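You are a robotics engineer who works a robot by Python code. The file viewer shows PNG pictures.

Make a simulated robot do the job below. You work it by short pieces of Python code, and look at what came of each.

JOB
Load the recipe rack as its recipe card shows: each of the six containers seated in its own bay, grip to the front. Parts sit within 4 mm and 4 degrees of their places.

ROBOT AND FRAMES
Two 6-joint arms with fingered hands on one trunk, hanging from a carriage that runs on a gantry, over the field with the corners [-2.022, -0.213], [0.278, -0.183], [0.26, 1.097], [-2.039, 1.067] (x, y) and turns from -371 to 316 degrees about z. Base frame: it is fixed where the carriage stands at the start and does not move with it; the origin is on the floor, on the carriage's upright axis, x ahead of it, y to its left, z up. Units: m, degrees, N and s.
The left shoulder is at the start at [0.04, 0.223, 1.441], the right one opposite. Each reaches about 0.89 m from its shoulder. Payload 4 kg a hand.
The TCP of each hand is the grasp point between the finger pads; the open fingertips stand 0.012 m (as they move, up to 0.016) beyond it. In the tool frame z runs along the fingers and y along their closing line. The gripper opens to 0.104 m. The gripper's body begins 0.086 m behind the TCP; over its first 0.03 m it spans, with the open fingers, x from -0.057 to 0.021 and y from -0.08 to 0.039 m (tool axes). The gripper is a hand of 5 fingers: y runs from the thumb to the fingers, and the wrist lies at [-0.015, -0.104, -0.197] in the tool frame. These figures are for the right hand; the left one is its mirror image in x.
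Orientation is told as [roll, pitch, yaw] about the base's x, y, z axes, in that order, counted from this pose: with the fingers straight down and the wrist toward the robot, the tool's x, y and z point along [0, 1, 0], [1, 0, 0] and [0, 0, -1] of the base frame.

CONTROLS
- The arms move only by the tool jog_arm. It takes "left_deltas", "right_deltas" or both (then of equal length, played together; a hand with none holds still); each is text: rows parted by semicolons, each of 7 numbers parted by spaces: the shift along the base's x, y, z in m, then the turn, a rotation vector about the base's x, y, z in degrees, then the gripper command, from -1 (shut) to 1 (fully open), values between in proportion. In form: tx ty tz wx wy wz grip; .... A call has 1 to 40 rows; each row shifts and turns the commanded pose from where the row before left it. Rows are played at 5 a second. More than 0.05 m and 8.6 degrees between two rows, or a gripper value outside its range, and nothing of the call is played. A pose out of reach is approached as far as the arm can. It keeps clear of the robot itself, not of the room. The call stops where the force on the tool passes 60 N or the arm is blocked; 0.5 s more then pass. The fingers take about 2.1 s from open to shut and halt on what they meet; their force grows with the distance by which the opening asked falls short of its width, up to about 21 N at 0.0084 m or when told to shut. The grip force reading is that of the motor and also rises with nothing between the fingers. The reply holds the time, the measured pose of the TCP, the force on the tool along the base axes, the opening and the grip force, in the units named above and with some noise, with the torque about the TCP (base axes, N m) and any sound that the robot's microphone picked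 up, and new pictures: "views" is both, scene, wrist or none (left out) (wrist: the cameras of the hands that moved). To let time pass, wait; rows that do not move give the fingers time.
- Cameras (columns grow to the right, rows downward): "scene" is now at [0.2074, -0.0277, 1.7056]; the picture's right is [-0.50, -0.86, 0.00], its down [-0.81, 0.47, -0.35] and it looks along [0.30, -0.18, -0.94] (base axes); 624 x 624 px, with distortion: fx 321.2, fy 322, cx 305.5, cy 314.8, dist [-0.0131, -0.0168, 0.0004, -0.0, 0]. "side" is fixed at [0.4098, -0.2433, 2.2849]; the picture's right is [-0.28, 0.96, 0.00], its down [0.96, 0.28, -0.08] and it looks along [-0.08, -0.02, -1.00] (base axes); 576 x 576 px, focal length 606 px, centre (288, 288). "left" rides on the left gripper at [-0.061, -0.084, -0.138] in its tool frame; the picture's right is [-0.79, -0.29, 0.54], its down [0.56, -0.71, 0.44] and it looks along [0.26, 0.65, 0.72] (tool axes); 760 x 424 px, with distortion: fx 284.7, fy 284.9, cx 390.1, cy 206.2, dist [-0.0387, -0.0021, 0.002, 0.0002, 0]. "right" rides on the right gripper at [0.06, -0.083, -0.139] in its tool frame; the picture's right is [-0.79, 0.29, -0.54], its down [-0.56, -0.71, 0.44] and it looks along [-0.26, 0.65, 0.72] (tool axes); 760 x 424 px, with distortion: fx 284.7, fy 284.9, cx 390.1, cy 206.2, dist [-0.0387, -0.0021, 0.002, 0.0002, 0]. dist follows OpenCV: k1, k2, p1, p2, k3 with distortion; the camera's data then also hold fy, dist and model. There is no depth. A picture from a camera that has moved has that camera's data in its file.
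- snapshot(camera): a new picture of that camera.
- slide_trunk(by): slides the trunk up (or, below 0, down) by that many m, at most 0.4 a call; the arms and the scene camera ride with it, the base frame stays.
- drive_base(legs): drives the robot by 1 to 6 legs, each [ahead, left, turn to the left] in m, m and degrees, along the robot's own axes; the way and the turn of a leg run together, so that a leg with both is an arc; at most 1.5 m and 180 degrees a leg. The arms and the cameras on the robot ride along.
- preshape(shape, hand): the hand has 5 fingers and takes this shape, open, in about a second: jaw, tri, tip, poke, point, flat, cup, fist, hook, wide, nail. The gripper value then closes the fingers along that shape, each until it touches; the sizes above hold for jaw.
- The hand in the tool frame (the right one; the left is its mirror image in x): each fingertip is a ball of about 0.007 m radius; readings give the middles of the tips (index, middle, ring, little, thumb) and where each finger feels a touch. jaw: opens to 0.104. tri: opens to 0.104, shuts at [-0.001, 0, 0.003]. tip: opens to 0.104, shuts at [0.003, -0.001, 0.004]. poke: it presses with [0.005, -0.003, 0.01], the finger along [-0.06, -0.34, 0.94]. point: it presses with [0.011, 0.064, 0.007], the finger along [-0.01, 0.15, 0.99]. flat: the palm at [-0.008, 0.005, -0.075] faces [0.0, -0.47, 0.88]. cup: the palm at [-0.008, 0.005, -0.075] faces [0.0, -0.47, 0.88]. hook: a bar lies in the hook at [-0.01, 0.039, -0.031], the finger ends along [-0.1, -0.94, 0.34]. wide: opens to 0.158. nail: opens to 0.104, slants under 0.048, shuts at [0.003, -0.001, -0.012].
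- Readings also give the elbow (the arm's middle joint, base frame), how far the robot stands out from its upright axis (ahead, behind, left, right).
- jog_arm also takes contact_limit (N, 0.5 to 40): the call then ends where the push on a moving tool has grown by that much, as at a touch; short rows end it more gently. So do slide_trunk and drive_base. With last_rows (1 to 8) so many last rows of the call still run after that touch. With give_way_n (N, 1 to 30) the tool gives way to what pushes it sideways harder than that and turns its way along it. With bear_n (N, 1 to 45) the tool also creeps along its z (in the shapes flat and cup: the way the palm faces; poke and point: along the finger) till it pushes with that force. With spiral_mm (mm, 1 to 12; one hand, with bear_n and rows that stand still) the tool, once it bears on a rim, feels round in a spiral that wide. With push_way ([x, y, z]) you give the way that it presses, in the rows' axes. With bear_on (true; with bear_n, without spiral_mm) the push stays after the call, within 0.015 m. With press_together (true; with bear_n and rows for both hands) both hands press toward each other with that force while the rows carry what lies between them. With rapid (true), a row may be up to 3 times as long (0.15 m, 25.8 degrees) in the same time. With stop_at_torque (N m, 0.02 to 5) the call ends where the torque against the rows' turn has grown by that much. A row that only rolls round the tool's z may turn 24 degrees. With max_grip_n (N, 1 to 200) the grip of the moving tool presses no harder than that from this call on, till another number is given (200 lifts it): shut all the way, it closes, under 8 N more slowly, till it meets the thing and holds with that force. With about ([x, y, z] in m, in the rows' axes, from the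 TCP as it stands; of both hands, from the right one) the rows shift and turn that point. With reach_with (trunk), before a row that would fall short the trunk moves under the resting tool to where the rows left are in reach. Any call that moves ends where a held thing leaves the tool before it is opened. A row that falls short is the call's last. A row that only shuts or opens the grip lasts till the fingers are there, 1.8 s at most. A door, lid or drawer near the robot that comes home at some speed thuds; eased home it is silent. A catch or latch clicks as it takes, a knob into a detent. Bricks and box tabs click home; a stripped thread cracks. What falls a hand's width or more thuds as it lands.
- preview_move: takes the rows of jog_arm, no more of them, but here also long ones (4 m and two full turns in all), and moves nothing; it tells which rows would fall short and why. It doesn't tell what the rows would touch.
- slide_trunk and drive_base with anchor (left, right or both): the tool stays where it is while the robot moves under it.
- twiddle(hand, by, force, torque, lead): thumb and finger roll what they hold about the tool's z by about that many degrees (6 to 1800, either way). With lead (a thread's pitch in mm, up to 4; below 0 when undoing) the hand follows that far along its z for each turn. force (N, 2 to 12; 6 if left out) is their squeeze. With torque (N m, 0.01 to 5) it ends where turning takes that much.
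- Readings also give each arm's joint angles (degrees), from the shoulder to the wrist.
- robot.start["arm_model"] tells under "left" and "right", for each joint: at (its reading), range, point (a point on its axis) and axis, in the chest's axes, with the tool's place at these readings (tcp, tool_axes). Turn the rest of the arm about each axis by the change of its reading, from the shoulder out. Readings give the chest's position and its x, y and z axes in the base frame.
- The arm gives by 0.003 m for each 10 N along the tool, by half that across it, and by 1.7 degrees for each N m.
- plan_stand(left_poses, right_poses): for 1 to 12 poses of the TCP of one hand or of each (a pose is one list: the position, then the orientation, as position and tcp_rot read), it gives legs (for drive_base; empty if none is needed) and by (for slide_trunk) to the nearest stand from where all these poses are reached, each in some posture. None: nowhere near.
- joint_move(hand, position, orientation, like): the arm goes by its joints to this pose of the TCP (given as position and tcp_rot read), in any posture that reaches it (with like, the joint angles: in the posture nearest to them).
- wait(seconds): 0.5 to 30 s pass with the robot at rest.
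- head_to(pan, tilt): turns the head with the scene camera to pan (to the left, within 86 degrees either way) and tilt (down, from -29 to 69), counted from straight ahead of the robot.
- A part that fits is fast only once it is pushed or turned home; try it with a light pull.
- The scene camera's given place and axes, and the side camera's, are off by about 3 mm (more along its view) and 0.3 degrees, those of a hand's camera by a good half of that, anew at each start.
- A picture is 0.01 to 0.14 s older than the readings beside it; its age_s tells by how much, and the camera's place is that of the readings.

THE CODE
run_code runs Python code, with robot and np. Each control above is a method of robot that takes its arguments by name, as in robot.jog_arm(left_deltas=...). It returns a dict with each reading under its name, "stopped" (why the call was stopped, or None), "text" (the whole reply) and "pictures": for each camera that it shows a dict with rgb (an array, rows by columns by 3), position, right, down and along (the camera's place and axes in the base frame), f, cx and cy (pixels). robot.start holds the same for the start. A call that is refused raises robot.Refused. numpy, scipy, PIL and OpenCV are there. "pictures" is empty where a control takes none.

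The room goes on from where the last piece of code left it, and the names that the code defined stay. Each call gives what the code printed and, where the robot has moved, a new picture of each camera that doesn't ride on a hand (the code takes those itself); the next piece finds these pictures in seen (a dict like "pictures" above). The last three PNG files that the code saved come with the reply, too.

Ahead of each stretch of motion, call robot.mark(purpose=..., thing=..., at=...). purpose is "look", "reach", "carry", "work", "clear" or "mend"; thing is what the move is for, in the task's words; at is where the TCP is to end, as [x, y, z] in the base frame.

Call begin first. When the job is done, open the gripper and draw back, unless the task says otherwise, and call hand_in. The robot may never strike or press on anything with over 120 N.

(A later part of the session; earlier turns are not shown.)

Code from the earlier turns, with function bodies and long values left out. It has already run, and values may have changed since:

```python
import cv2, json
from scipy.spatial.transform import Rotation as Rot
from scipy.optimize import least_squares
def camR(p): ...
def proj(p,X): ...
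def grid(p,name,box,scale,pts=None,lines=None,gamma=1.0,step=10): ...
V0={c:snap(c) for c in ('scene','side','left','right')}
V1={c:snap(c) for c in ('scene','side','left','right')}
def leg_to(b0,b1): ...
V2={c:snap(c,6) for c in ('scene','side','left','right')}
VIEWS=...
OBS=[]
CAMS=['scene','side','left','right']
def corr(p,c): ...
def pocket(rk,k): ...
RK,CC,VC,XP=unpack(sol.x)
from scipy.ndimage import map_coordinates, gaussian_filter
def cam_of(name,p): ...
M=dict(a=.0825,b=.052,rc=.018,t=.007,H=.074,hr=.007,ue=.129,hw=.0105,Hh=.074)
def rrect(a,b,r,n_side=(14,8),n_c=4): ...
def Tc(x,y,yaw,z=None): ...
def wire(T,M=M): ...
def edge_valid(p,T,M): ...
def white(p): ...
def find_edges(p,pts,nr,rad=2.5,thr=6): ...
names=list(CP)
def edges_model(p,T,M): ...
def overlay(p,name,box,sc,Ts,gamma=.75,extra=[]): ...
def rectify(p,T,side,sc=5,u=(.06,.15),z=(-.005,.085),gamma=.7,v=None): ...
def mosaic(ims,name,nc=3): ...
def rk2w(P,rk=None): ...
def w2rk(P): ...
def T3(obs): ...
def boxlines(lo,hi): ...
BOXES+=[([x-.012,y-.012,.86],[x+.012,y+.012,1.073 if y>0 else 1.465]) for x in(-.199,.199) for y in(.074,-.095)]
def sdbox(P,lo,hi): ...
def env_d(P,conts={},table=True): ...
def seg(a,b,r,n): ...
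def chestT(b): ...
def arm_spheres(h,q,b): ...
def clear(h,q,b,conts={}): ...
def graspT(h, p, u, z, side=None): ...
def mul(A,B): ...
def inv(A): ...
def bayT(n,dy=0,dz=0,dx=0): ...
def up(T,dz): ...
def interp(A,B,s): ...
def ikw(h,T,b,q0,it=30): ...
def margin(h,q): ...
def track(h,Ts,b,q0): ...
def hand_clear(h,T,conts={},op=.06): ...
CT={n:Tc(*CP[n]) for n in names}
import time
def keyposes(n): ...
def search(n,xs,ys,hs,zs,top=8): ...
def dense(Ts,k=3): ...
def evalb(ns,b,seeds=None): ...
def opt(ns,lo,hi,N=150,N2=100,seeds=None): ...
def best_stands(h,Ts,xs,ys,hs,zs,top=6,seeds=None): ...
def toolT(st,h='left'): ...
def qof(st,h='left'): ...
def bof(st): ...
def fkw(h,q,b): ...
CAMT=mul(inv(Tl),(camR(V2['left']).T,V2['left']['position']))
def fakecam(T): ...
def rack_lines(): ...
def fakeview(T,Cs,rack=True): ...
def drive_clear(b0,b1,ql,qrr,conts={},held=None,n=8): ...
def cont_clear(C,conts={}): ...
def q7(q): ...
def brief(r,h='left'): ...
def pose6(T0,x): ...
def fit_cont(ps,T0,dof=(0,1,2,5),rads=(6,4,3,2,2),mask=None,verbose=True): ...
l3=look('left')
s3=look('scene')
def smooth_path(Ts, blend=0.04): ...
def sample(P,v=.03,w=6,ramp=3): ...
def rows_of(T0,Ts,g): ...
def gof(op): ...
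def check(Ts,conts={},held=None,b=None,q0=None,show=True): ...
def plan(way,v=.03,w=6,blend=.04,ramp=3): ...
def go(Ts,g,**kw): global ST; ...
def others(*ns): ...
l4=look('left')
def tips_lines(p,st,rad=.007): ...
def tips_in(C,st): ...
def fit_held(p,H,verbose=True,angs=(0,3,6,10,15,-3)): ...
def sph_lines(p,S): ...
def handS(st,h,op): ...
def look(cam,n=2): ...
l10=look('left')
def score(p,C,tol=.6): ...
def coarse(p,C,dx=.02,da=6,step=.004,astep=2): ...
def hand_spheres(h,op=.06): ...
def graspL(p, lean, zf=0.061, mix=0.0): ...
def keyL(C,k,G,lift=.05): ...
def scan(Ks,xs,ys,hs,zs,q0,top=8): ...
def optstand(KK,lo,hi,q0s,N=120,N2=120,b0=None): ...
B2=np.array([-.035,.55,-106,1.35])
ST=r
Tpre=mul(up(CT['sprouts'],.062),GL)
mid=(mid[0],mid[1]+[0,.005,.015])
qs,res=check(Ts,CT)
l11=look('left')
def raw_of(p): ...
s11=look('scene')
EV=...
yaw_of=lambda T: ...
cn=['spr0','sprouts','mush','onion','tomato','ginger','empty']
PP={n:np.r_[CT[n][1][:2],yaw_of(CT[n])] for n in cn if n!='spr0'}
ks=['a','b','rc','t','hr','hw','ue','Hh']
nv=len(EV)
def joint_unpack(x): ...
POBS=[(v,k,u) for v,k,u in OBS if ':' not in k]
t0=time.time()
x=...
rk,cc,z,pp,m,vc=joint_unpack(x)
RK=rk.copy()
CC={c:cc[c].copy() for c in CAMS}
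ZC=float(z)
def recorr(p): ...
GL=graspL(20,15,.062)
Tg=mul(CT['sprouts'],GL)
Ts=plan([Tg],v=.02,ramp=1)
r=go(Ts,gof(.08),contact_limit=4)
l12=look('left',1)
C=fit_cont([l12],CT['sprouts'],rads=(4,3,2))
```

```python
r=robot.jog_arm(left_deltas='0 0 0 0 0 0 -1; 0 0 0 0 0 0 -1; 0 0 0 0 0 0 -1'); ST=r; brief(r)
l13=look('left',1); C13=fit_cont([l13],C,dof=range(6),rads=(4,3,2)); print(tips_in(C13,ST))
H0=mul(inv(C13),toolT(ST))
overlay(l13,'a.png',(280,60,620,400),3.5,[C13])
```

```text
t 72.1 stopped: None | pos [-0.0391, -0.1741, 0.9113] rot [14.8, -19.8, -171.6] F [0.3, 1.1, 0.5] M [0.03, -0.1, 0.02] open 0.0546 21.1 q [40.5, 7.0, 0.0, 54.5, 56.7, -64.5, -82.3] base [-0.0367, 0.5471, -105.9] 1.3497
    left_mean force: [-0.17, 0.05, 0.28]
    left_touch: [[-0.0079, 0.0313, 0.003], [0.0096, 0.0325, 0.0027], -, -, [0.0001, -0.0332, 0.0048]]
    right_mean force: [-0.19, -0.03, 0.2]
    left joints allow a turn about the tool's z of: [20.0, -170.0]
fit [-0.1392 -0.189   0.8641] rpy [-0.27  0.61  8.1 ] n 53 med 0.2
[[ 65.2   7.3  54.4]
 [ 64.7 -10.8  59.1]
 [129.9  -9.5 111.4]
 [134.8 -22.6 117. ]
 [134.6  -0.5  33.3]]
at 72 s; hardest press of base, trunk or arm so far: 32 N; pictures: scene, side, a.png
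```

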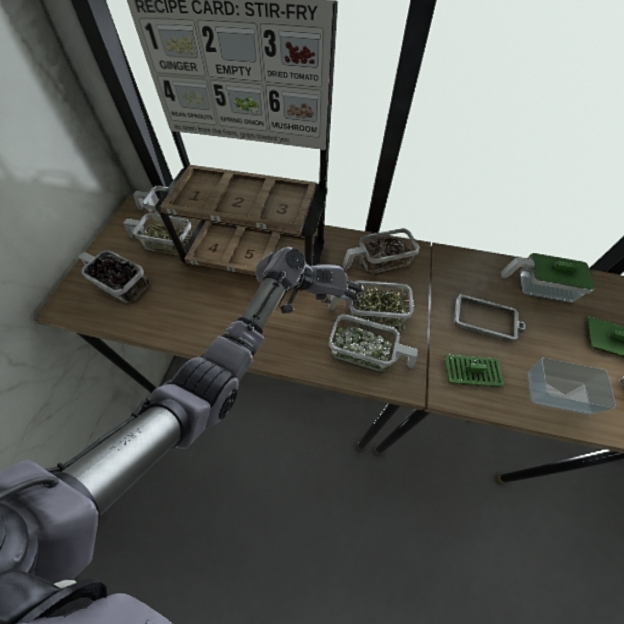

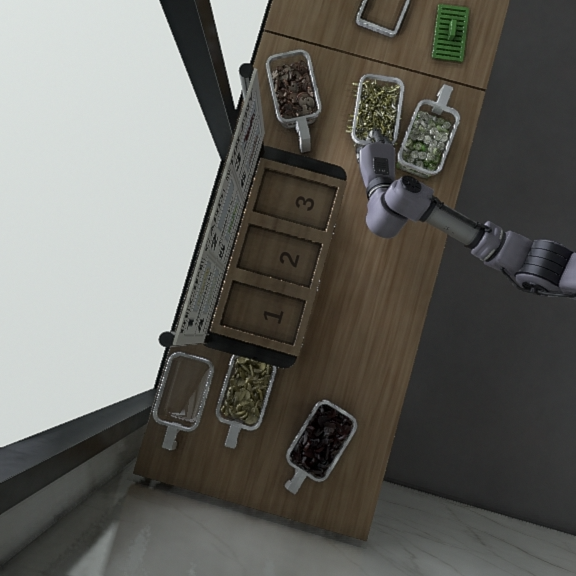

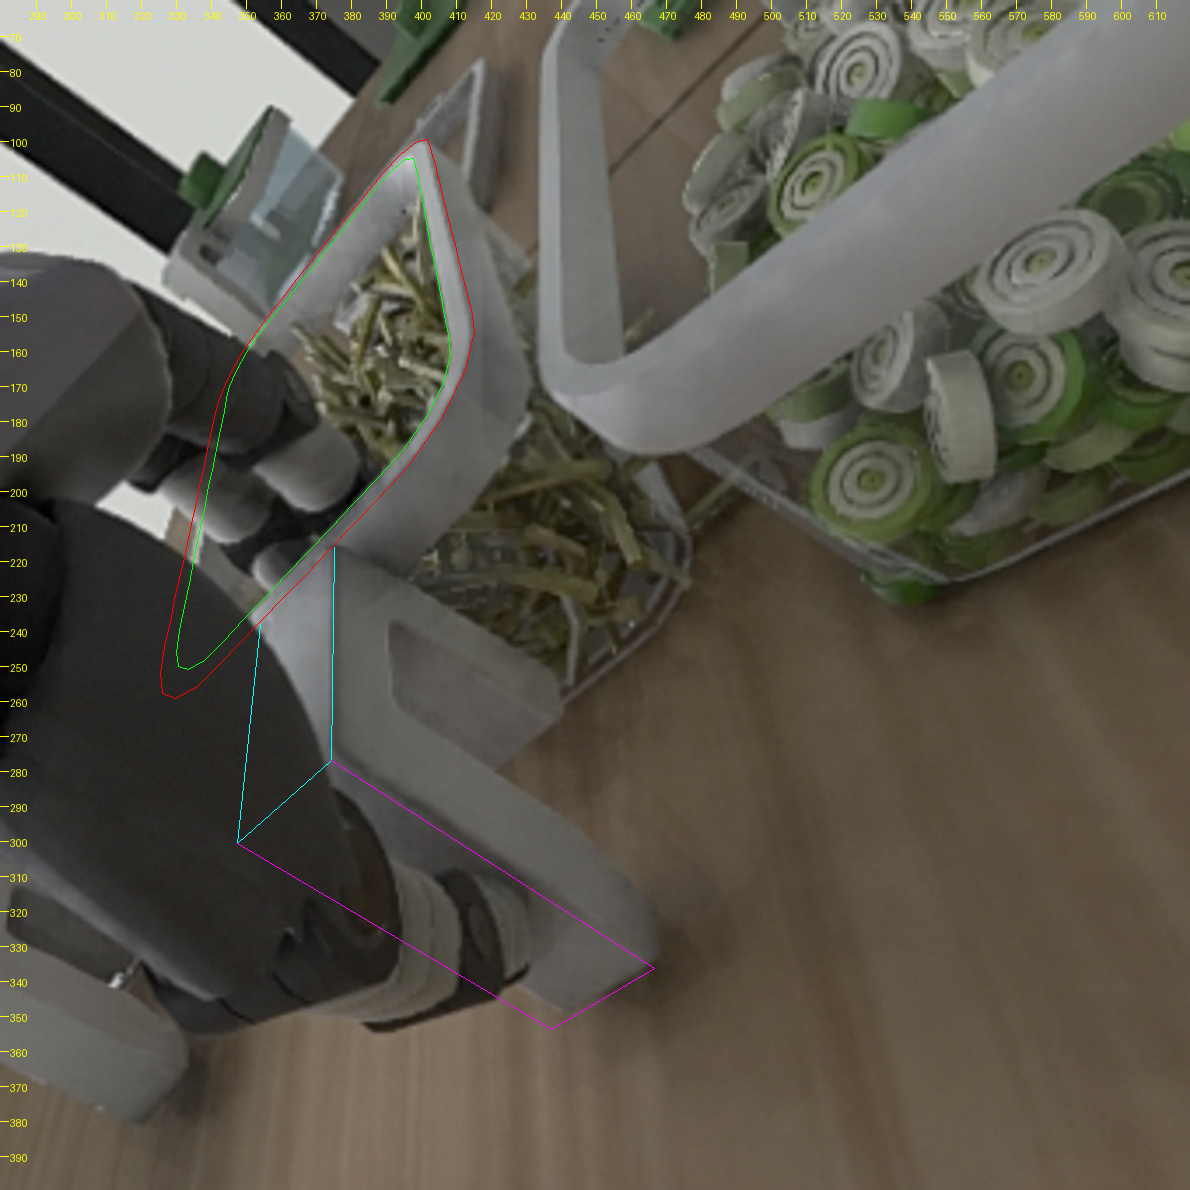

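```python
C13=fit_cont([l13],C,dof=(0,1,5),rads=(3,2,2)); H0=mul(inv(C13),toolT(ST))
def model_curves():
    P,N=rrect(M['a'],M['b'],M['rc'],(24,16),6); Tn=np.c_[-N[:,1],N[:,0],np.zeros(len(N))]; H=M['H']
    X=[np.c_[P,np.full(len(P),H)],np.c_[P,np.full(len(P),H-M['hr'])],np.c_[P-N*M['t'],np.full(len(P),H)],np.c_[P-N*M['t'],np.full(len(P),H-M['hr'])]]; D=[Tn]*4
    prof=[(.083,.0724),(.1288,.0724),(.138,.008),(.124,.010),(.1135,.061),(.0955,.061),(.093,.018),(.081,.018)]
    for v in(.0107,-.0107):
        for (a,b),(c,d) in zip(prof[:-1],prof[1:]):
            n=max(3,int(np.hypot(c-a,d-b)/.004)); s=(np.arange(n)+.5)/n; X.append(np.c_[a+(c-a)*s,np.full(n,v),b+(d-b)*s]); D.append(np.tile(np.array([c-a,0,d-b])/np.hypot(c-a,d-b),(n,1)))
    for u,z_ in((.1288,.0724),(.138,.008),(.093,.018)):
        X.append(np.c_[np.full(5,u),np.linspace(-.008,.008,5),np.full(5,z_)]); D.append(np.tile([0,1.,0],(5,1)))
    return np.concatenate(X),np.concatenate(D)
MX,MD=model_curves()
def pn(p,C,idx):
    u=proj(p,MX[idx]@C[0].T+C[1]); t=proj(p,(MX[idx]+MD[idx]*.0005)@C[0].T+C[1])-u; t/=np.linalg.norm(t,axis=1)[:,None]; return u,np.c_[-t[:,1],t[:,0]]
def prof_grad(p,u,n,rad):
    s=np.arange(-rad,rad+.01,.25); I=white(p); t=np.c_[n[:,1],-n[:,0]]
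    g=lambda o:sum(map_coordinates(I,[u[:,1,None]+k*t[:,1,None]+n[:,1,None]*(s+o),u[:,0,None]+k*t[:,0,None]+n[:,0,None]*(s+o)],order=1,mode='nearest') for k in(-1,0,1))/3
    return s,g(.5)-g(-.5),np.maximum(g(2),g(-2))
def peak(s,G):
    k=G.argmax(1); i=np.arange(len(G)); Wt=np.clip(G-.6*G[i,k][:,None],0,None)*(np.abs(s[None]-s[k][:,None])<=1.5)
    return (Wt*s).sum(1)/(Wt.sum(1)+1e-9),G[i,k],(k>0)&(k<len(s)-1)
def make_ref(p,C,handmask=None):
    idx=np.arange(len(MX)); u,n=pn(p,C,idx); s,G,Bm=prof_grad(p,u,n,2.5)
    sg=np.sign(G[np.arange(len(G)),np.abs(G).argmax(1)]); off,mag,ok=peak(s,G*sg[:,None])
    im=cv2.erode(p['rgb'].min(2),np.ones((1,1)))
    sat=(p['rgb'].max(2).astype(float)-p['rgb'].min(2)); wm=(im>70)&(sat<14)&(im<190); wm=cv2.morphologyEx(wm.astype(np.uint8),cv2.MORPH_OPEN,np.ones((3,3)))
    near=cv2.dilate(wm,np.ones((5,5)))>0
    ui=np.clip(u.round().astype(int),[0,0],[759,423]); ok&=(mag>4)&near[ui[:,1],ui[:,0]]&(u[:,0]>3)&(u[:,0]<756)&(u[:,1]>3)&(u[:,1]<420)
    if handmask is not None: ok&=handmask[ui[:,1],ui[:,0]]==0
    return dict(idx=idx[ok],sg=sg[ok],off=off[ok],H=mul(inv(C),toolT(p['st'])),cam=mul(inv(C),(camR(p).T,p['position'])))
def track_ref(ref,p,x0=None,rads=(6,4,3,2),su=.0007):
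    # container pose from the camera's pose and the edges kept at the grasp; slip is told about the TCP
    Cn=mul((camR(p).T,p['position']),inv(ref['cam'])); c=ref['H'][1]
    def Cx(x): R=Rot.from_rotvec(x[3:]).as_matrix(); return mul(Cn,(R,c-R@c+x[:3]))
    x=np.zeros(6) if x0 is None else np.array(x0,float)
    for rad in rads:
        u,n=pn(p,Cx(x),ref['idx']); u=u+n*ref['off'][:,None]; s,G,_=prof_grad(p,u,n,rad); off,mag,ok=peak(s,G*ref['sg'][:,None]); ok&=mag>2.5; e=u+n*(off-ref['off'])[:,None]
        def f(x):
            o=((pn(p,Cx(x),ref['idx'])[0]-e)*n).sum(1)[ok]/max(.5,rad/4); return np.r_[np.sign(o)*np.sqrt(np.log1p(o*o)),x/[su,.003,.004,.1,.1,.1]]
        x=least_squares(f,x,x_scale=[.001]*3+[.01]*3,max_nfev=12).x
    o=((pn(p,Cx(x),ref['idx'])[0]-e)*n).sum(1)[ok]; C=Cx(x)
    print('track: inliers',int((np.abs(o)<.7).sum()),'of',len(ref['idx']),'slip mm',(x[:3]*1000).round(1),'deg',np.degrees(x[3:]).round(2),'pos',C[1],'rpy',Rot.from_matrix(C[0]).as_euler('xyz',degrees=True).round(2))
    return C,x
HM=np.zeros((424,760),np.uint8)
cv2.fillPoly(HM,[np.array([(0,120),(300,125),(325,140),(362,155),(386,195),(376,213),(352,234),(375,280),(395,300),(422,305),(434,325),(432,345),(385,360),(300,424),(0,424)])],1)
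HM2=HM.copy(); HM2[:195,432:]=1
ref=make_ref(l13,C13,HM2)
robot.mark(purpose='carry',thing='bean sprouts container',at=[float(a) for a in mul(bayT(4,0,-.01),GL)[1]])
Ts=plan([up(toolT(ST),.025)],v=.012,ramp=1)
r=go(Ts+[Ts[-1]]*3,-1)
l14=look('left',1); C14,x14=track_ref(ref,l14)
mosaic([grid(l13,None,(320,80,500,380),4,gamma=.75,pts=pn(l13,C13,ref['idx'])[0]),grid(l14,None,(320,80,500,380),4,gamma=.75,pts=pn(l14,C14,ref['idx'])[0])],'a.png',2)
```

```text
fit [-0.1468 -0.1928  0.8598] rpy [0.  0.  8.3] n 44 med 0.37
t 73.7 stopped: None | pos [-0.0382, -0.1745, 0.9376] rot [15.0, -19.6, -171.6] F [0.2, -0.3, -3.1] M [0.02, -0.24, 0.0] open 0.0536 21.5 q [39.7, 7.2, 0.0, 60.4, 54.9, -67.3, -77.8] base [-0.0367, 0.5471, -105.9] 1.3497
    left_mean force: [0.29, -0.13, -2.11]
    left_touch: [[-0.0083, 0.0316, 0.0024], [0.0096, 0.033, 0.0039], -, -, [0.0003, -0.0329, 0.005]]
    right_mean force: [0.07, -0.23, -0.02]
    left joints allow a turn about the tool's z of: [30.0, -180.0]
   err mm [ 0.9 -0.4  1.3] deg [-0.16 -0.23  0.07]
track: inliers 111 of 135 slip mm [0.2 0.4 0. ] deg [-0.31 -0.34  0.48] pos [-0.1463 -0.1943  0.8824] rpy [-0.46 -0.39  8.8 ]
at 74 s; hardest press of base, trunk or arm so far: 32 N; pictures: scene, side, a.png
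```

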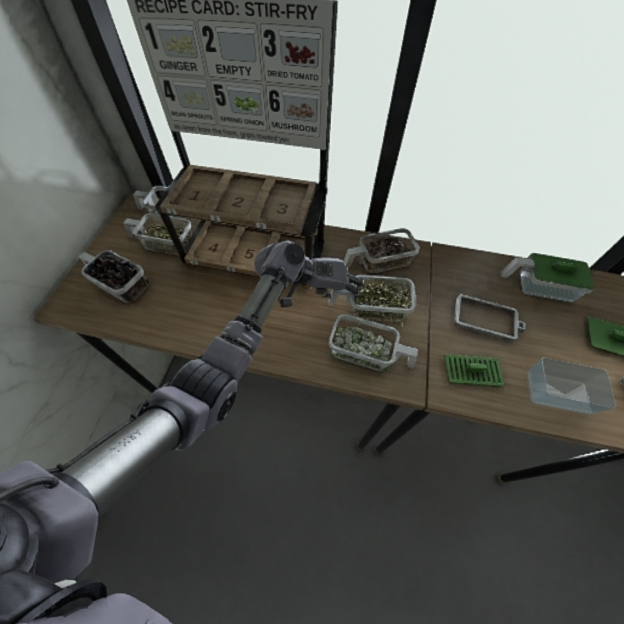

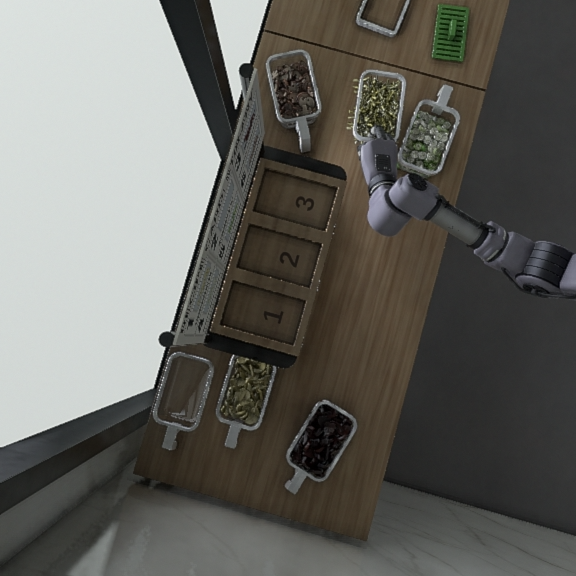

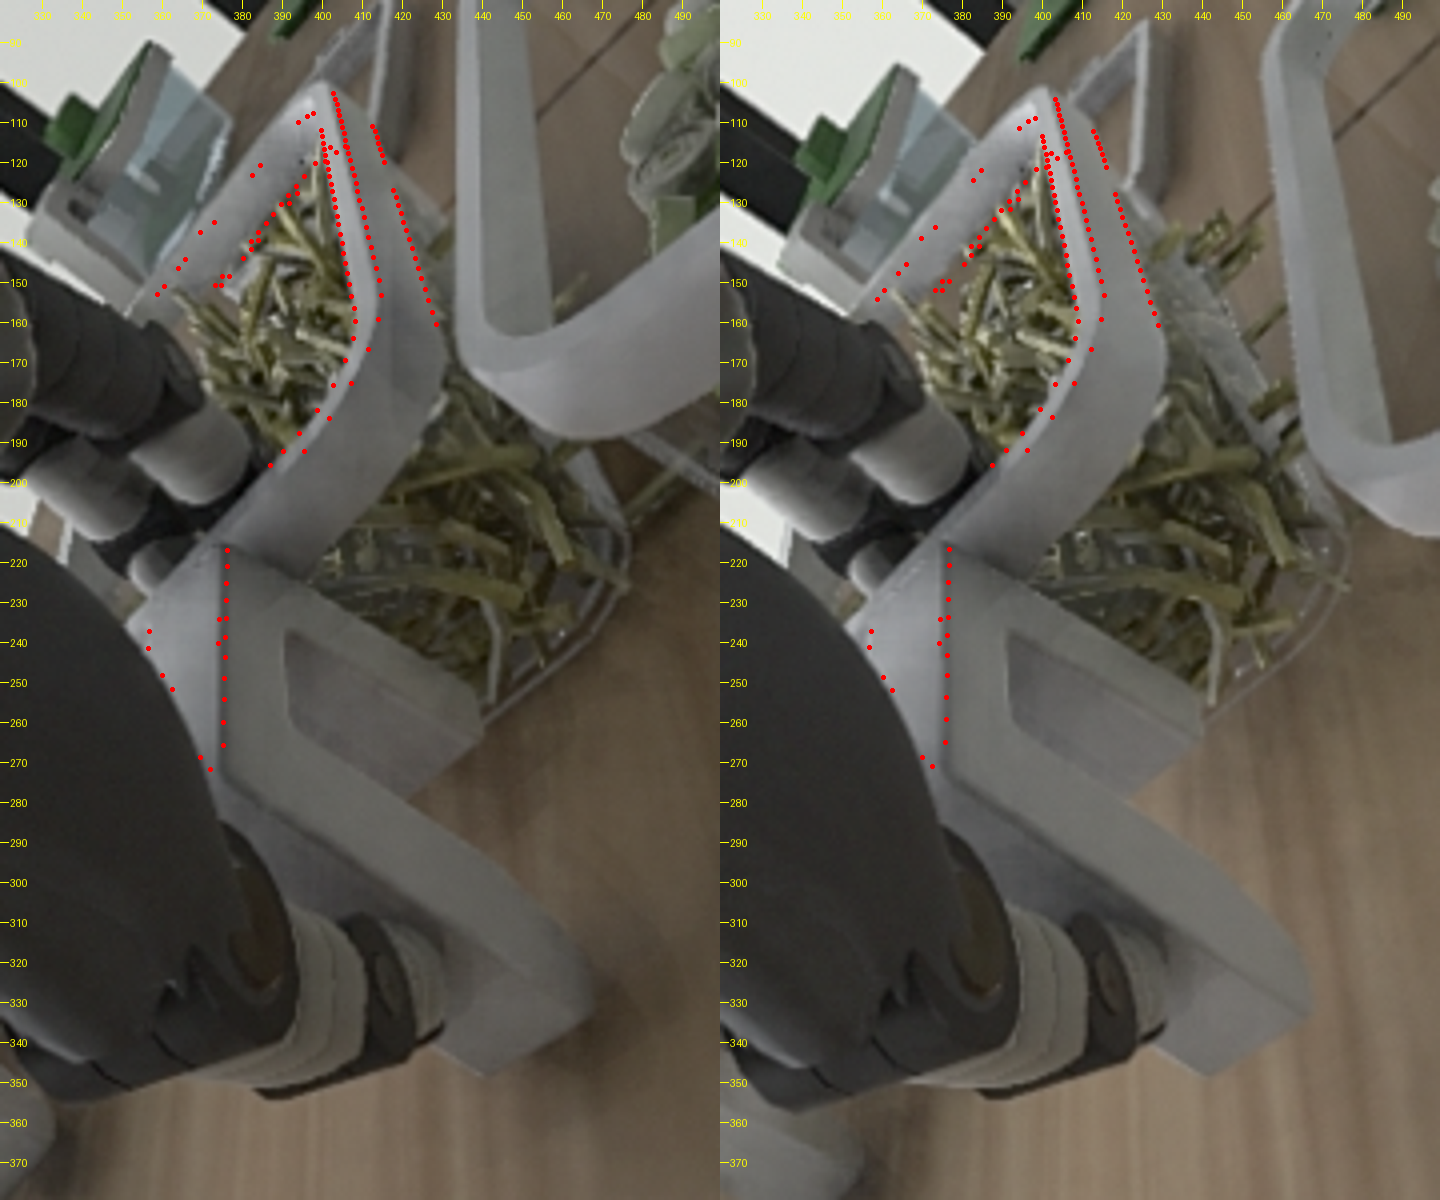

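```python
cts=[mul(inv(toolT(p['st'])),(camR(p['raw']).T,p['raw']['position'])) for p in(l10,l11,l12,l13,l14)]
for c in cts: print(c[1]*1000,np.degrees(Rot.from_matrix(c[0]@CAMT[0].T).as_rotvec()).round(2))
Hh=mul(inv(C14),toolT(ST)); print(Hh[1]*1000)
way=[Tc(-.135,-.19,9,.955),Tc(0,-.095,25,.958),Tc(.22,-.085,62,.935),bayT(4,.18,.013)]
Ts=plan([mul(c,Hh) for c in way],v=.032,w=5,blend=.08,ramp=4); qs,res=check(Ts,others('sprouts'),held=Hh)
print(robot.preview_move(left_deltas=rows_of(toolT(ST),Ts,-1))['text'])
```

```text
[ -60.8313  -84.198  -138.1668] [ 0.07  0.08 -0.03]
[ -60.6588  -83.7794 -139.2743] [0.13 0.14 0.1 ]
[ -60.2404  -84.0239 -138.5338] [0.13 0.1  0.07]
[ -60.0879  -83.6721 -139.7048] [ 0.11  0.14 -0.05]
[ -60.6323  -83.9041 -136.4122] [-0.04  0.08 -0.05]
[110.2477   2.6337  54.4286]
rows 25 margin 20 maxstep 17.2 end [-31.  60. 111. -13. -46.  71.] {'rack': 0.032, 'table': 0.057, 'onion': 0.052, 'c:rack': 0.022, 'c:table': 0.028, 'c:onion': 0.021, 'c:mush': 0.07, 'c:ginger': 0.078}
every row is in reach
left fingertips at the last pose, as now bent (base frame): [[0.366, -0.047, 0.978], [0.385, -0.047, 0.983], [0.383, 0.016, 1.036], [0.397, 0.022, 1.043], [0.374, 0.021, 0.956]]
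at 74 s; hardest press of base, trunk or arm so far: 32 N; pictures: scene, side
```

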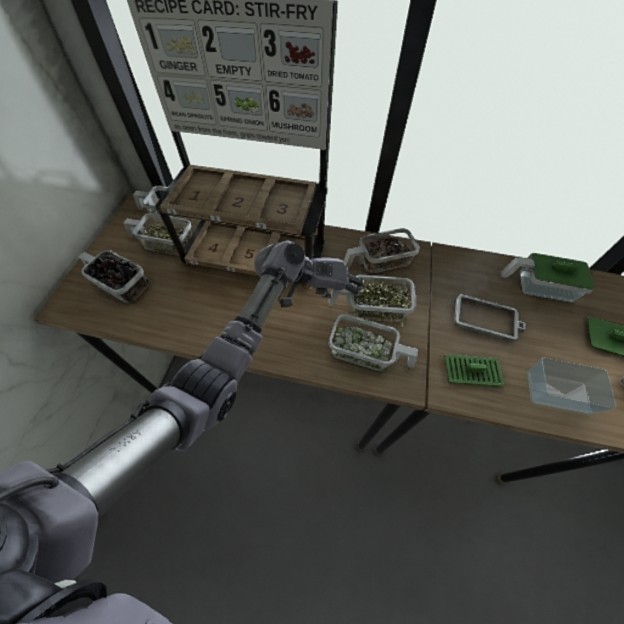

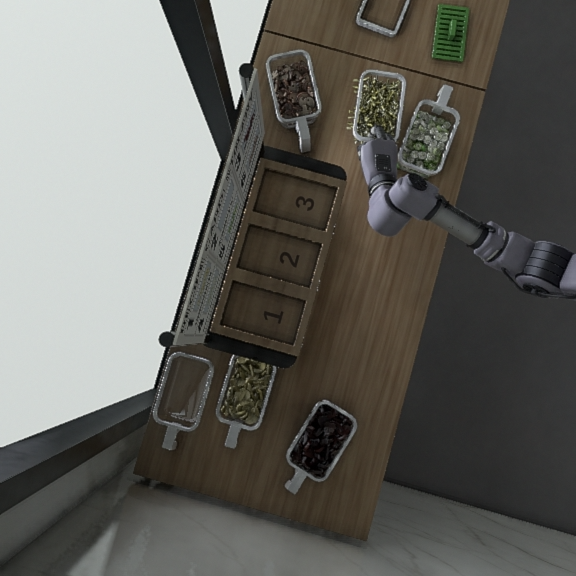

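```python
CAMT=(Rot.from_matrix([c[0] for c in cts]+[CAMT[0]]).mean().as_matrix(),np.array([-.0607,-.084,-.1383]))
def camtool():
    c=CC['left']; R=CAMT[0].T; return (Rot.from_rotvec(c[3:]).as_matrix()@R).T, CAMT[1]+c[:3]@R
def tool_from_cam(p): return mul((camR(p).T,p['position']),inv(camtool()))
def Tavg(Ts): return Rot.from_matrix([T[0] for T in Ts]).mean().as_matrix(),np.mean([T[1] for T in Ts],axis=0)
Tg_meas=Tavg([toolT(l12['st']),toolT(l13['st']),tool_from_cam(l12),tool_from_cam(l13)])
H0=mul(inv(Tc(-.1445,-.1908,8.12,ZC)),Tg_meas); print(H0[1]*1000)
def slipH(H,x):
    R=Rot.from_rotvec(x[3:]).as_matrix(); c=H[1]; return mul(inv((R,c-R@c+x[:3])),H)
Hh=slipH(H0,x14)
Ts=plan([mul(c,Hh) for c in way],v=.025,w=3.8,blend=.08,ramp=4); qs,res=check(Ts,others('sprouts'),held=Hh)
r=go(Ts+[Ts[-1]]*2,-1)
l15=look('left',1); d15=look('side'); s15=look('scene')
C15,x15=track_ref(ref,l15,x14); Hh=slipH(H0,x15)
Cn=mul(Tavg([toolT(ST),tool_from_cam(l15)]),inv(Hh))
def rel(C,k):
    D=mul(inv(bayT(k)),C); e=Rot.from_matrix(D[0]).as_euler('xyz',degrees=True)
    print('vs bay',k,': out %.1f  right %.1f  up %.1f mm; roll %.2f pitch %.2f yaw %.2f'%(*(D[1]*1000),*e)); return D
rel(Cn,4)
rel(fit_cont([d15],Cn,dof=(0,1,5),rads=(3,2,2)),4); rel(fit_cont([d15,s15],Cn,dof=(0,1,2,5),rads=(3,2,2)),4)
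overlay(l15,'a.png',(280,0,660,400),3,[Cn],extra=rack_lines()[3:]); overlay(d15,'b.png',(270,270,440,410),7,[Cn]); overlay(s15,'c.png',(140,170,300,310),7,[Cn],extra=rack_lines())
```

```text
[106.6736   1.3256  52.0474]
rows 31 margin 21 maxstep 11.7 end [-30.  58. 110. -13. -45.  69.] {'rack': 0.032, 'table': 0.056, 'onion': 0.052, 'c:rack': 0.022, 'c:table': 0.028, 'c:onion': 0.02, 'c:mush': 0.072, 'c:ginger': 0.078}
t 80.5 stopped: None | pos [0.3765, -0.0154, 0.9683] rot [14.4, -20.3, -89.6] F [0.1, 1.1, -2.1] M [0.22, 0.02, -0.01] open 0.052 21.1 q [-30.2, 58.0, 0.0, 110.0, -13.4, -44.7, 69.3] base [-0.0367, 0.5471, -105.9] 1.3497
    left_mean force: [-0.12, 0.29, -2.11]
    left_touch: [[-0.0078, 0.0305, 0.0038], [0.0102, 0.0307, 0.0026], -, -, [0.0007, -0.033, 0.0052]]
    right_mean force: [0.29, -0.01, -0.17]
    left joints allow a turn about the tool's z of: [10.0, -120.0]
   err mm [ 0.2  0.3 -1.3] deg [-0.04  0.12 -0.35]
track: inliers 49 of 135 slip mm [-0.3  0.3 -4. ] deg [ 3.08  1.69 -1.74] pos [ 0.3723 -0.1266  0.9141] rpy [ 3.58  2.21 88.5 ]
vs bay 4 : out 178.4  right 7.7  up 10.9 mm; roll 3.55 pitch 2.09 yaw -2.47
fit [ 0.3715 -0.1218  0.9155] rpy [ 3.55  2.09 89.29] n 99 med 0.28
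vs bay 4 : out 180.4  right 7.2  up 10.9 mm; roll 3.55 pitch 2.09 yaw -1.50
fit [ 0.3715 -0.1215  0.917 ] rpy [ 3.55  2.09 89.37] n 193 med 0.33
vs bay 4 : out 180.7  right 7.2  up 12.4 mm; roll 3.55 pitch 2.09 yaw -1.42
at 83 s; hardest press of base, trunk or arm so far: 32 N; pictures: scene, side, a.png, b.png, c.png
```

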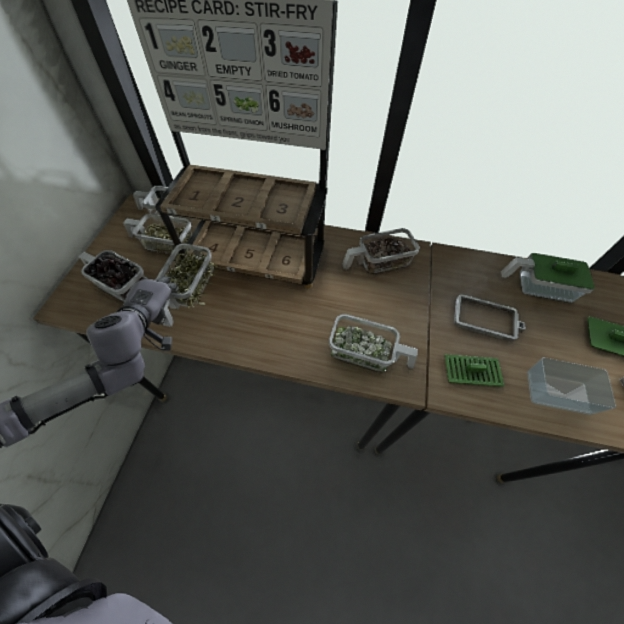

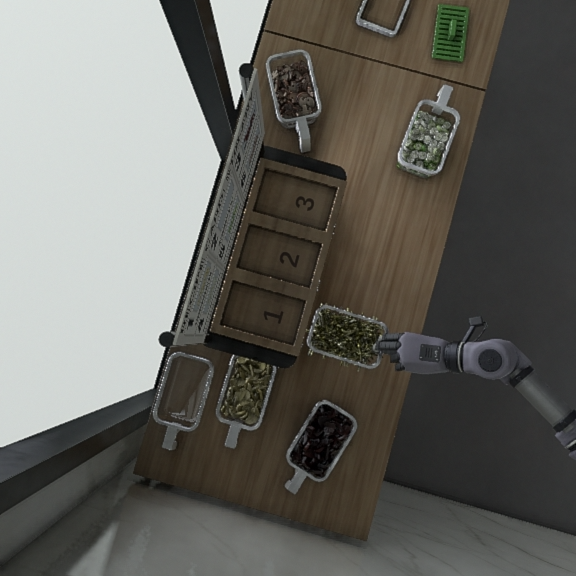

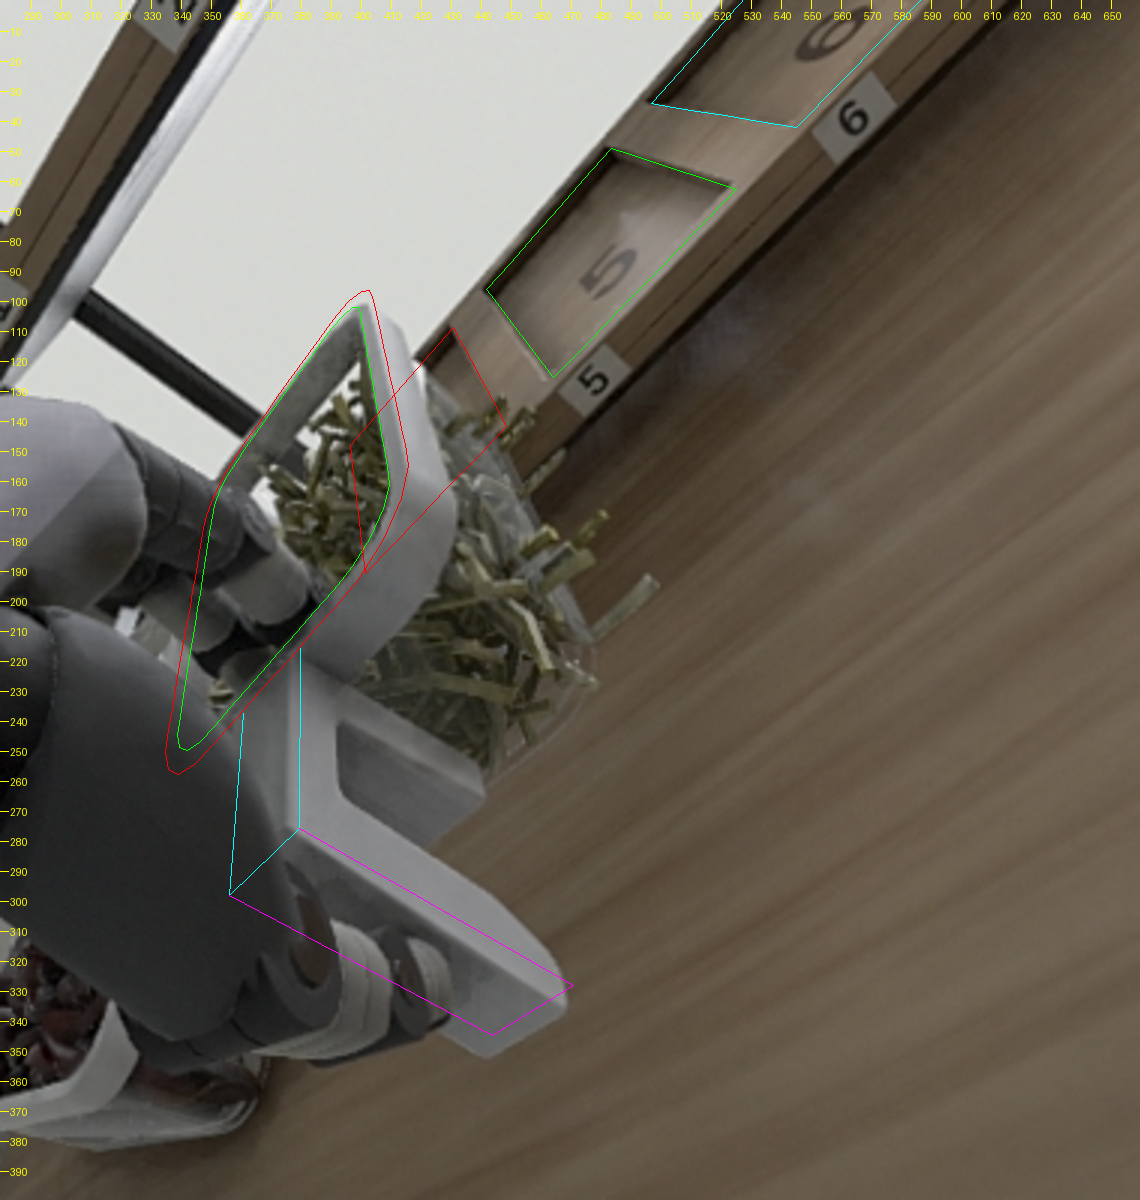

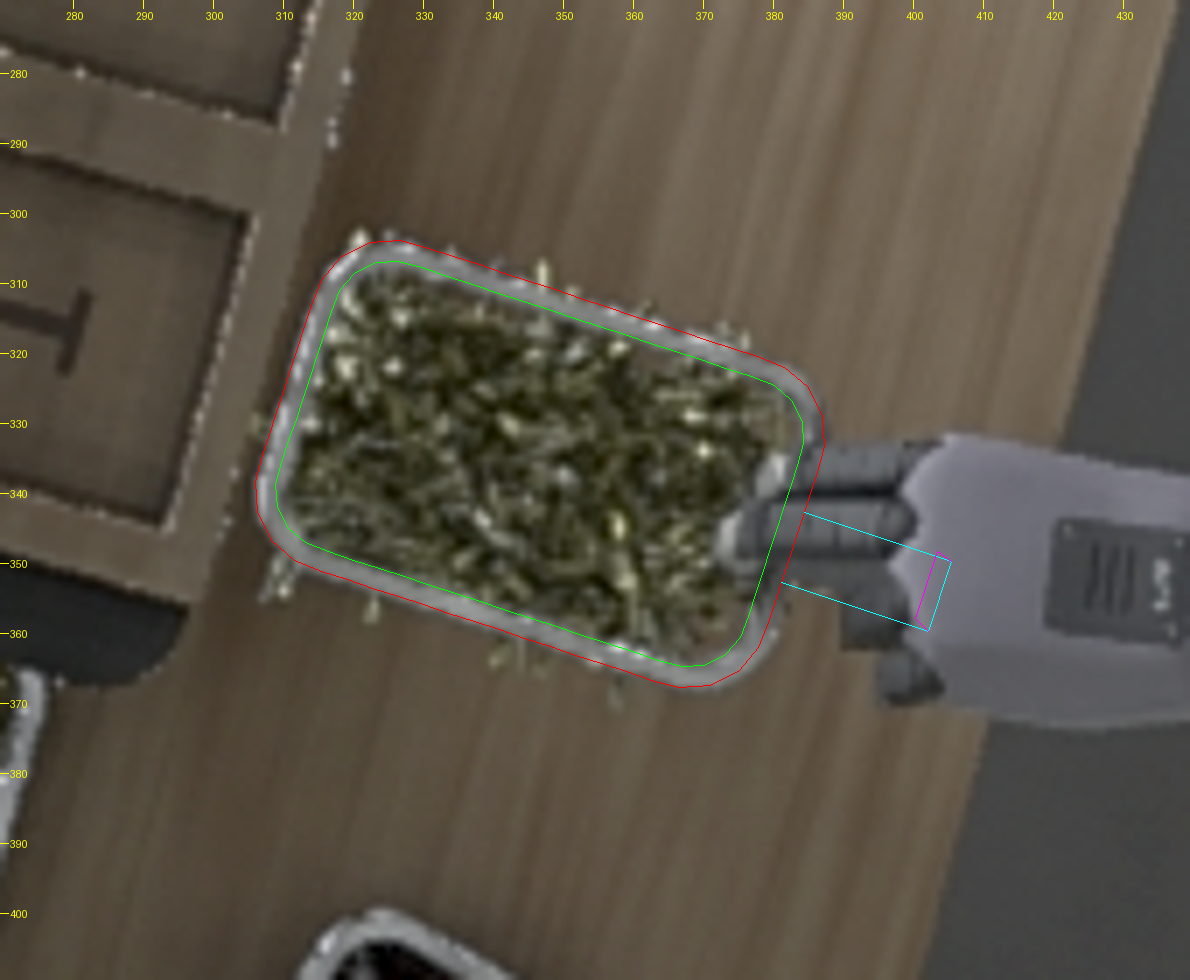

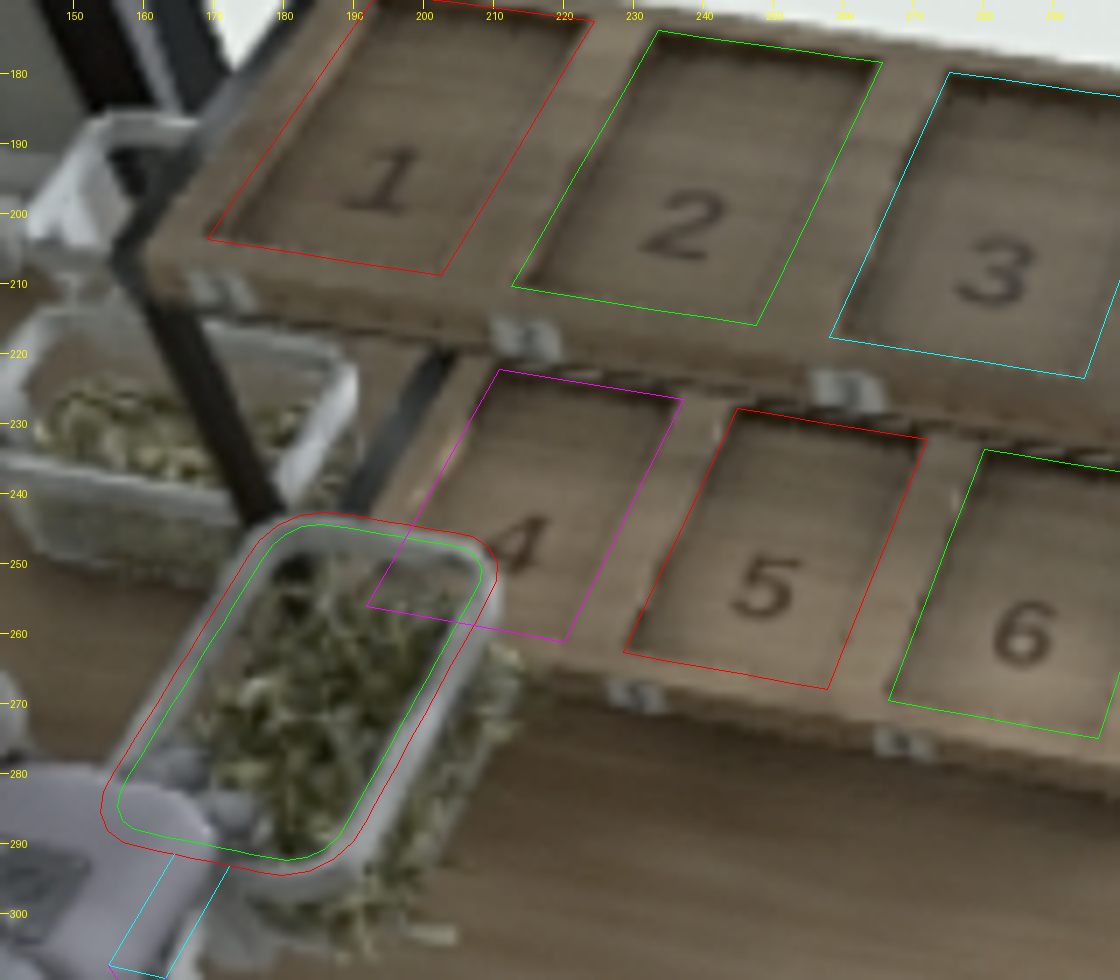

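```python
def prof_mag(p,u,n,rad):
    if 'lab' not in p:
        a=p['rgb'].astype(float); p['lab']=[gaussian_filter(c,.7) for c in(a[:,:,2],2.0*(a[:,:,0]-a[:,:,2]))]
    s=np.arange(-rad,rad+.01,.25); t=np.c_[n[:,1],-n[:,0]]; G=0
    for I in p['lab']:
        g=lambda o:sum(map_coordinates(I,[u[:,1,None]+k*t[:,1,None]+n[:,1,None]*(s+o),u[:,0,None]+k*t[:,0,None]+n[:,0,None]*(s+o)],order=1,mode='nearest') for k in(-1.5,0,1.5))/3
        G=G+(g(.5)-g(-.5))**2
    return s,np.sqrt(G)
def visible(C,cam):
    # drop model points hidden by the rim band or the grip
    o=C[0].T@(cam-C[1]); ok=np.ones(len(MX),bool)
    for d in np.r_[np.arange(.002,.03,.001),np.arange(.03,.24,.0015)]:
        v=o-MX; Q=MX+v/np.linalg.norm(v,axis=1)[:,None]*d; e=.0007
        q=np.abs(Q[:,:2])-[M['a']-M['rc'],M['b']-M['rc']]; sd=np.linalg.norm(np.maximum(q,0),axis=1)+np.minimum(q.max(1),0)-M['rc']
        band=(sd<-e)&(sd>-M['t']+e)&(Q[:,2]<M['H']-e)&(Q[:,2]>M['H']-M['hr']+e)
        fill=(sd<-.009)&(Q[:,2]<.045)
        u_,z_=Q[:,0],Q[:,2]; uo=.1288+(.0724-z_)*.143
        grip=(np.abs(Q[:,1])<.0107-e)&(z_<.0724-e)&(((z_>.061+e)&(u_>.08)&(u_<uo-e))|((u_<uo-e)&(u_>uo-.016)&(z_>.01))|((u_>.08)&(u_<.093)&(z_>.019)))
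        ok&=~(band|grip|fill)
    return ok
def make_ref(p,C,handmask):
    idx=np.arange(len(MX)); u,n=pn(p,C,idx); s,G=prof_mag(p,u,n,2.5); off,mag,ok=peak(s,G)
    ui=np.clip(u.round().astype(int),[0,0],[759,423]); ok&=(mag>2.5)&(u[:,0]>3)&(u[:,0]<756)&(u[:,1]>3)&(u[:,1]<420)&visible(C,p['position'])&(handmask[ui[:,1],ui[:,0]]==0)
    return dict(idx=idx[ok],off=off[ok],H=mul(inv(C),tool_from_cam(p)),cam=mul(inv(C),(camR(p).T,p['position'])))
def track_ref(ref,p,x0=None,rads=(4,3,2,1.5),su=.0007,show=True):
    Cn=mul((camR(p).T,p['position']),inv(ref['cam'])); c=ref['H'][1]
    def Cx(x): R=Rot.from_rotvec(x[3:]).as_matrix(); return mul(Cn,(R,c-R@c+x[:3]))
    x=np.zeros(6) if x0 is None else np.array(x0,float)
    for rad in rads:
        u,n=pn(p,Cx(x),ref['idx']); u=u+n*ref['off'][:,None]; s,G=prof_mag(p,u,n,rad); off,mag,ok=peak(s,G); ok&=mag>2; e=u+n*(off-ref['off'])[:,None]
        def f(x):
            o=((pn(p,Cx(x),ref['idx'])[0]-e)*n).sum(1)[ok]/max(.5,rad/4); return np.r_[np.sign(o)*np.sqrt(np.log1p(o*o)),x/[su,.002,.002,.05,.05,.05]]
        x=least_squares(f,x,x_scale=[.001]*3+[.01]*3,max_nfev=12).x
    o=((pn(p,Cx(x),ref['idx'])[0]-e)*n).sum(1)[ok]; C=Cx(x)
    if show: print('track: inliers',int((np.abs(o)<.7).sum()),'of',len(ref['idx']),'slip mm',(x[:3]*1000).round(1),'deg',np.degrees(x[3:]).round(2))
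    return C,x
ref=make_ref(l13,mul(tool_from_cam(l13),inv(H0)),HM2)
C14,x14=track_ref(ref,l14); C15,x15=track_ref(ref,l15,x14)
l16=look('left',1); C16,x16=track_ref(ref,l16,x15)
Hh=slipH(H0,x16); Tn=Tavg([toolT(ST),tool_from_cam(l15),tool_from_cam(l16)]); Cn=mul(Tn,inv(Hh)); rel(Cn,4)
rel(fit_cont([d15],Cn,dof=(0,1,5),rads=(3,2,2)),4); rel(fit_cont([d15,s15],Cn,dof=(0,1,2,5),rads=(3,2,2)),4)
def pts_of(p,C,ref): u,n=pn(p,C,ref['idx']); return u+n*ref['off'][:,None]
mosaic([grid(l13,None,(320,80,500,380),4,gamma=.75,pts=pts_of(l13,mul(tool_from_cam(l13),inv(H0)),ref)),grid(l16,None,(320,80,500,380),4,gamma=.75,pts=pts_of(l16,C16,ref))],'a.png',2)
grid(l16,'b.png',(405,0,625,170),6.5,gamma=.7)
```

```text
track: inliers 158 of 173 slip mm [ 0.1  0.3 -0. ] deg [-0.35 -0.27  0.45]
track: inliers 142 of 173 slip mm [ 1.3 -0.7 -1.4] deg [-0.03  0.09 -0.38]
track: inliers 134 of 173 slip mm [ 1.5 -0.7 -2.1] deg [ 0.7   1.31 -0.51]
vs bay 4 : out 180.2  right 2.0  up 12.6 mm; roll 1.12 pitch 1.76 yaw -1.29
fit [ 0.3742 -0.1218  0.9172] rpy [ 1.12  1.76 89.43] n 103 med 0.22
vs bay 4 : out 180.4  right 4.5  up 12.6 mm; roll 1.12 pitch 1.76 yaw -1.36
fit [ 0.3743 -0.1211  0.9177] rpy [ 1.12  1.76 89.28] n 193 med 0.27
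vs bay 4 : out 181.0  right 4.3  up 13.1 mm; roll 1.12 pitch 1.76 yaw -1.51
at 88 s; hardest press of base, trunk or arm so far: 32 N; pictures: a.png, b.png
```

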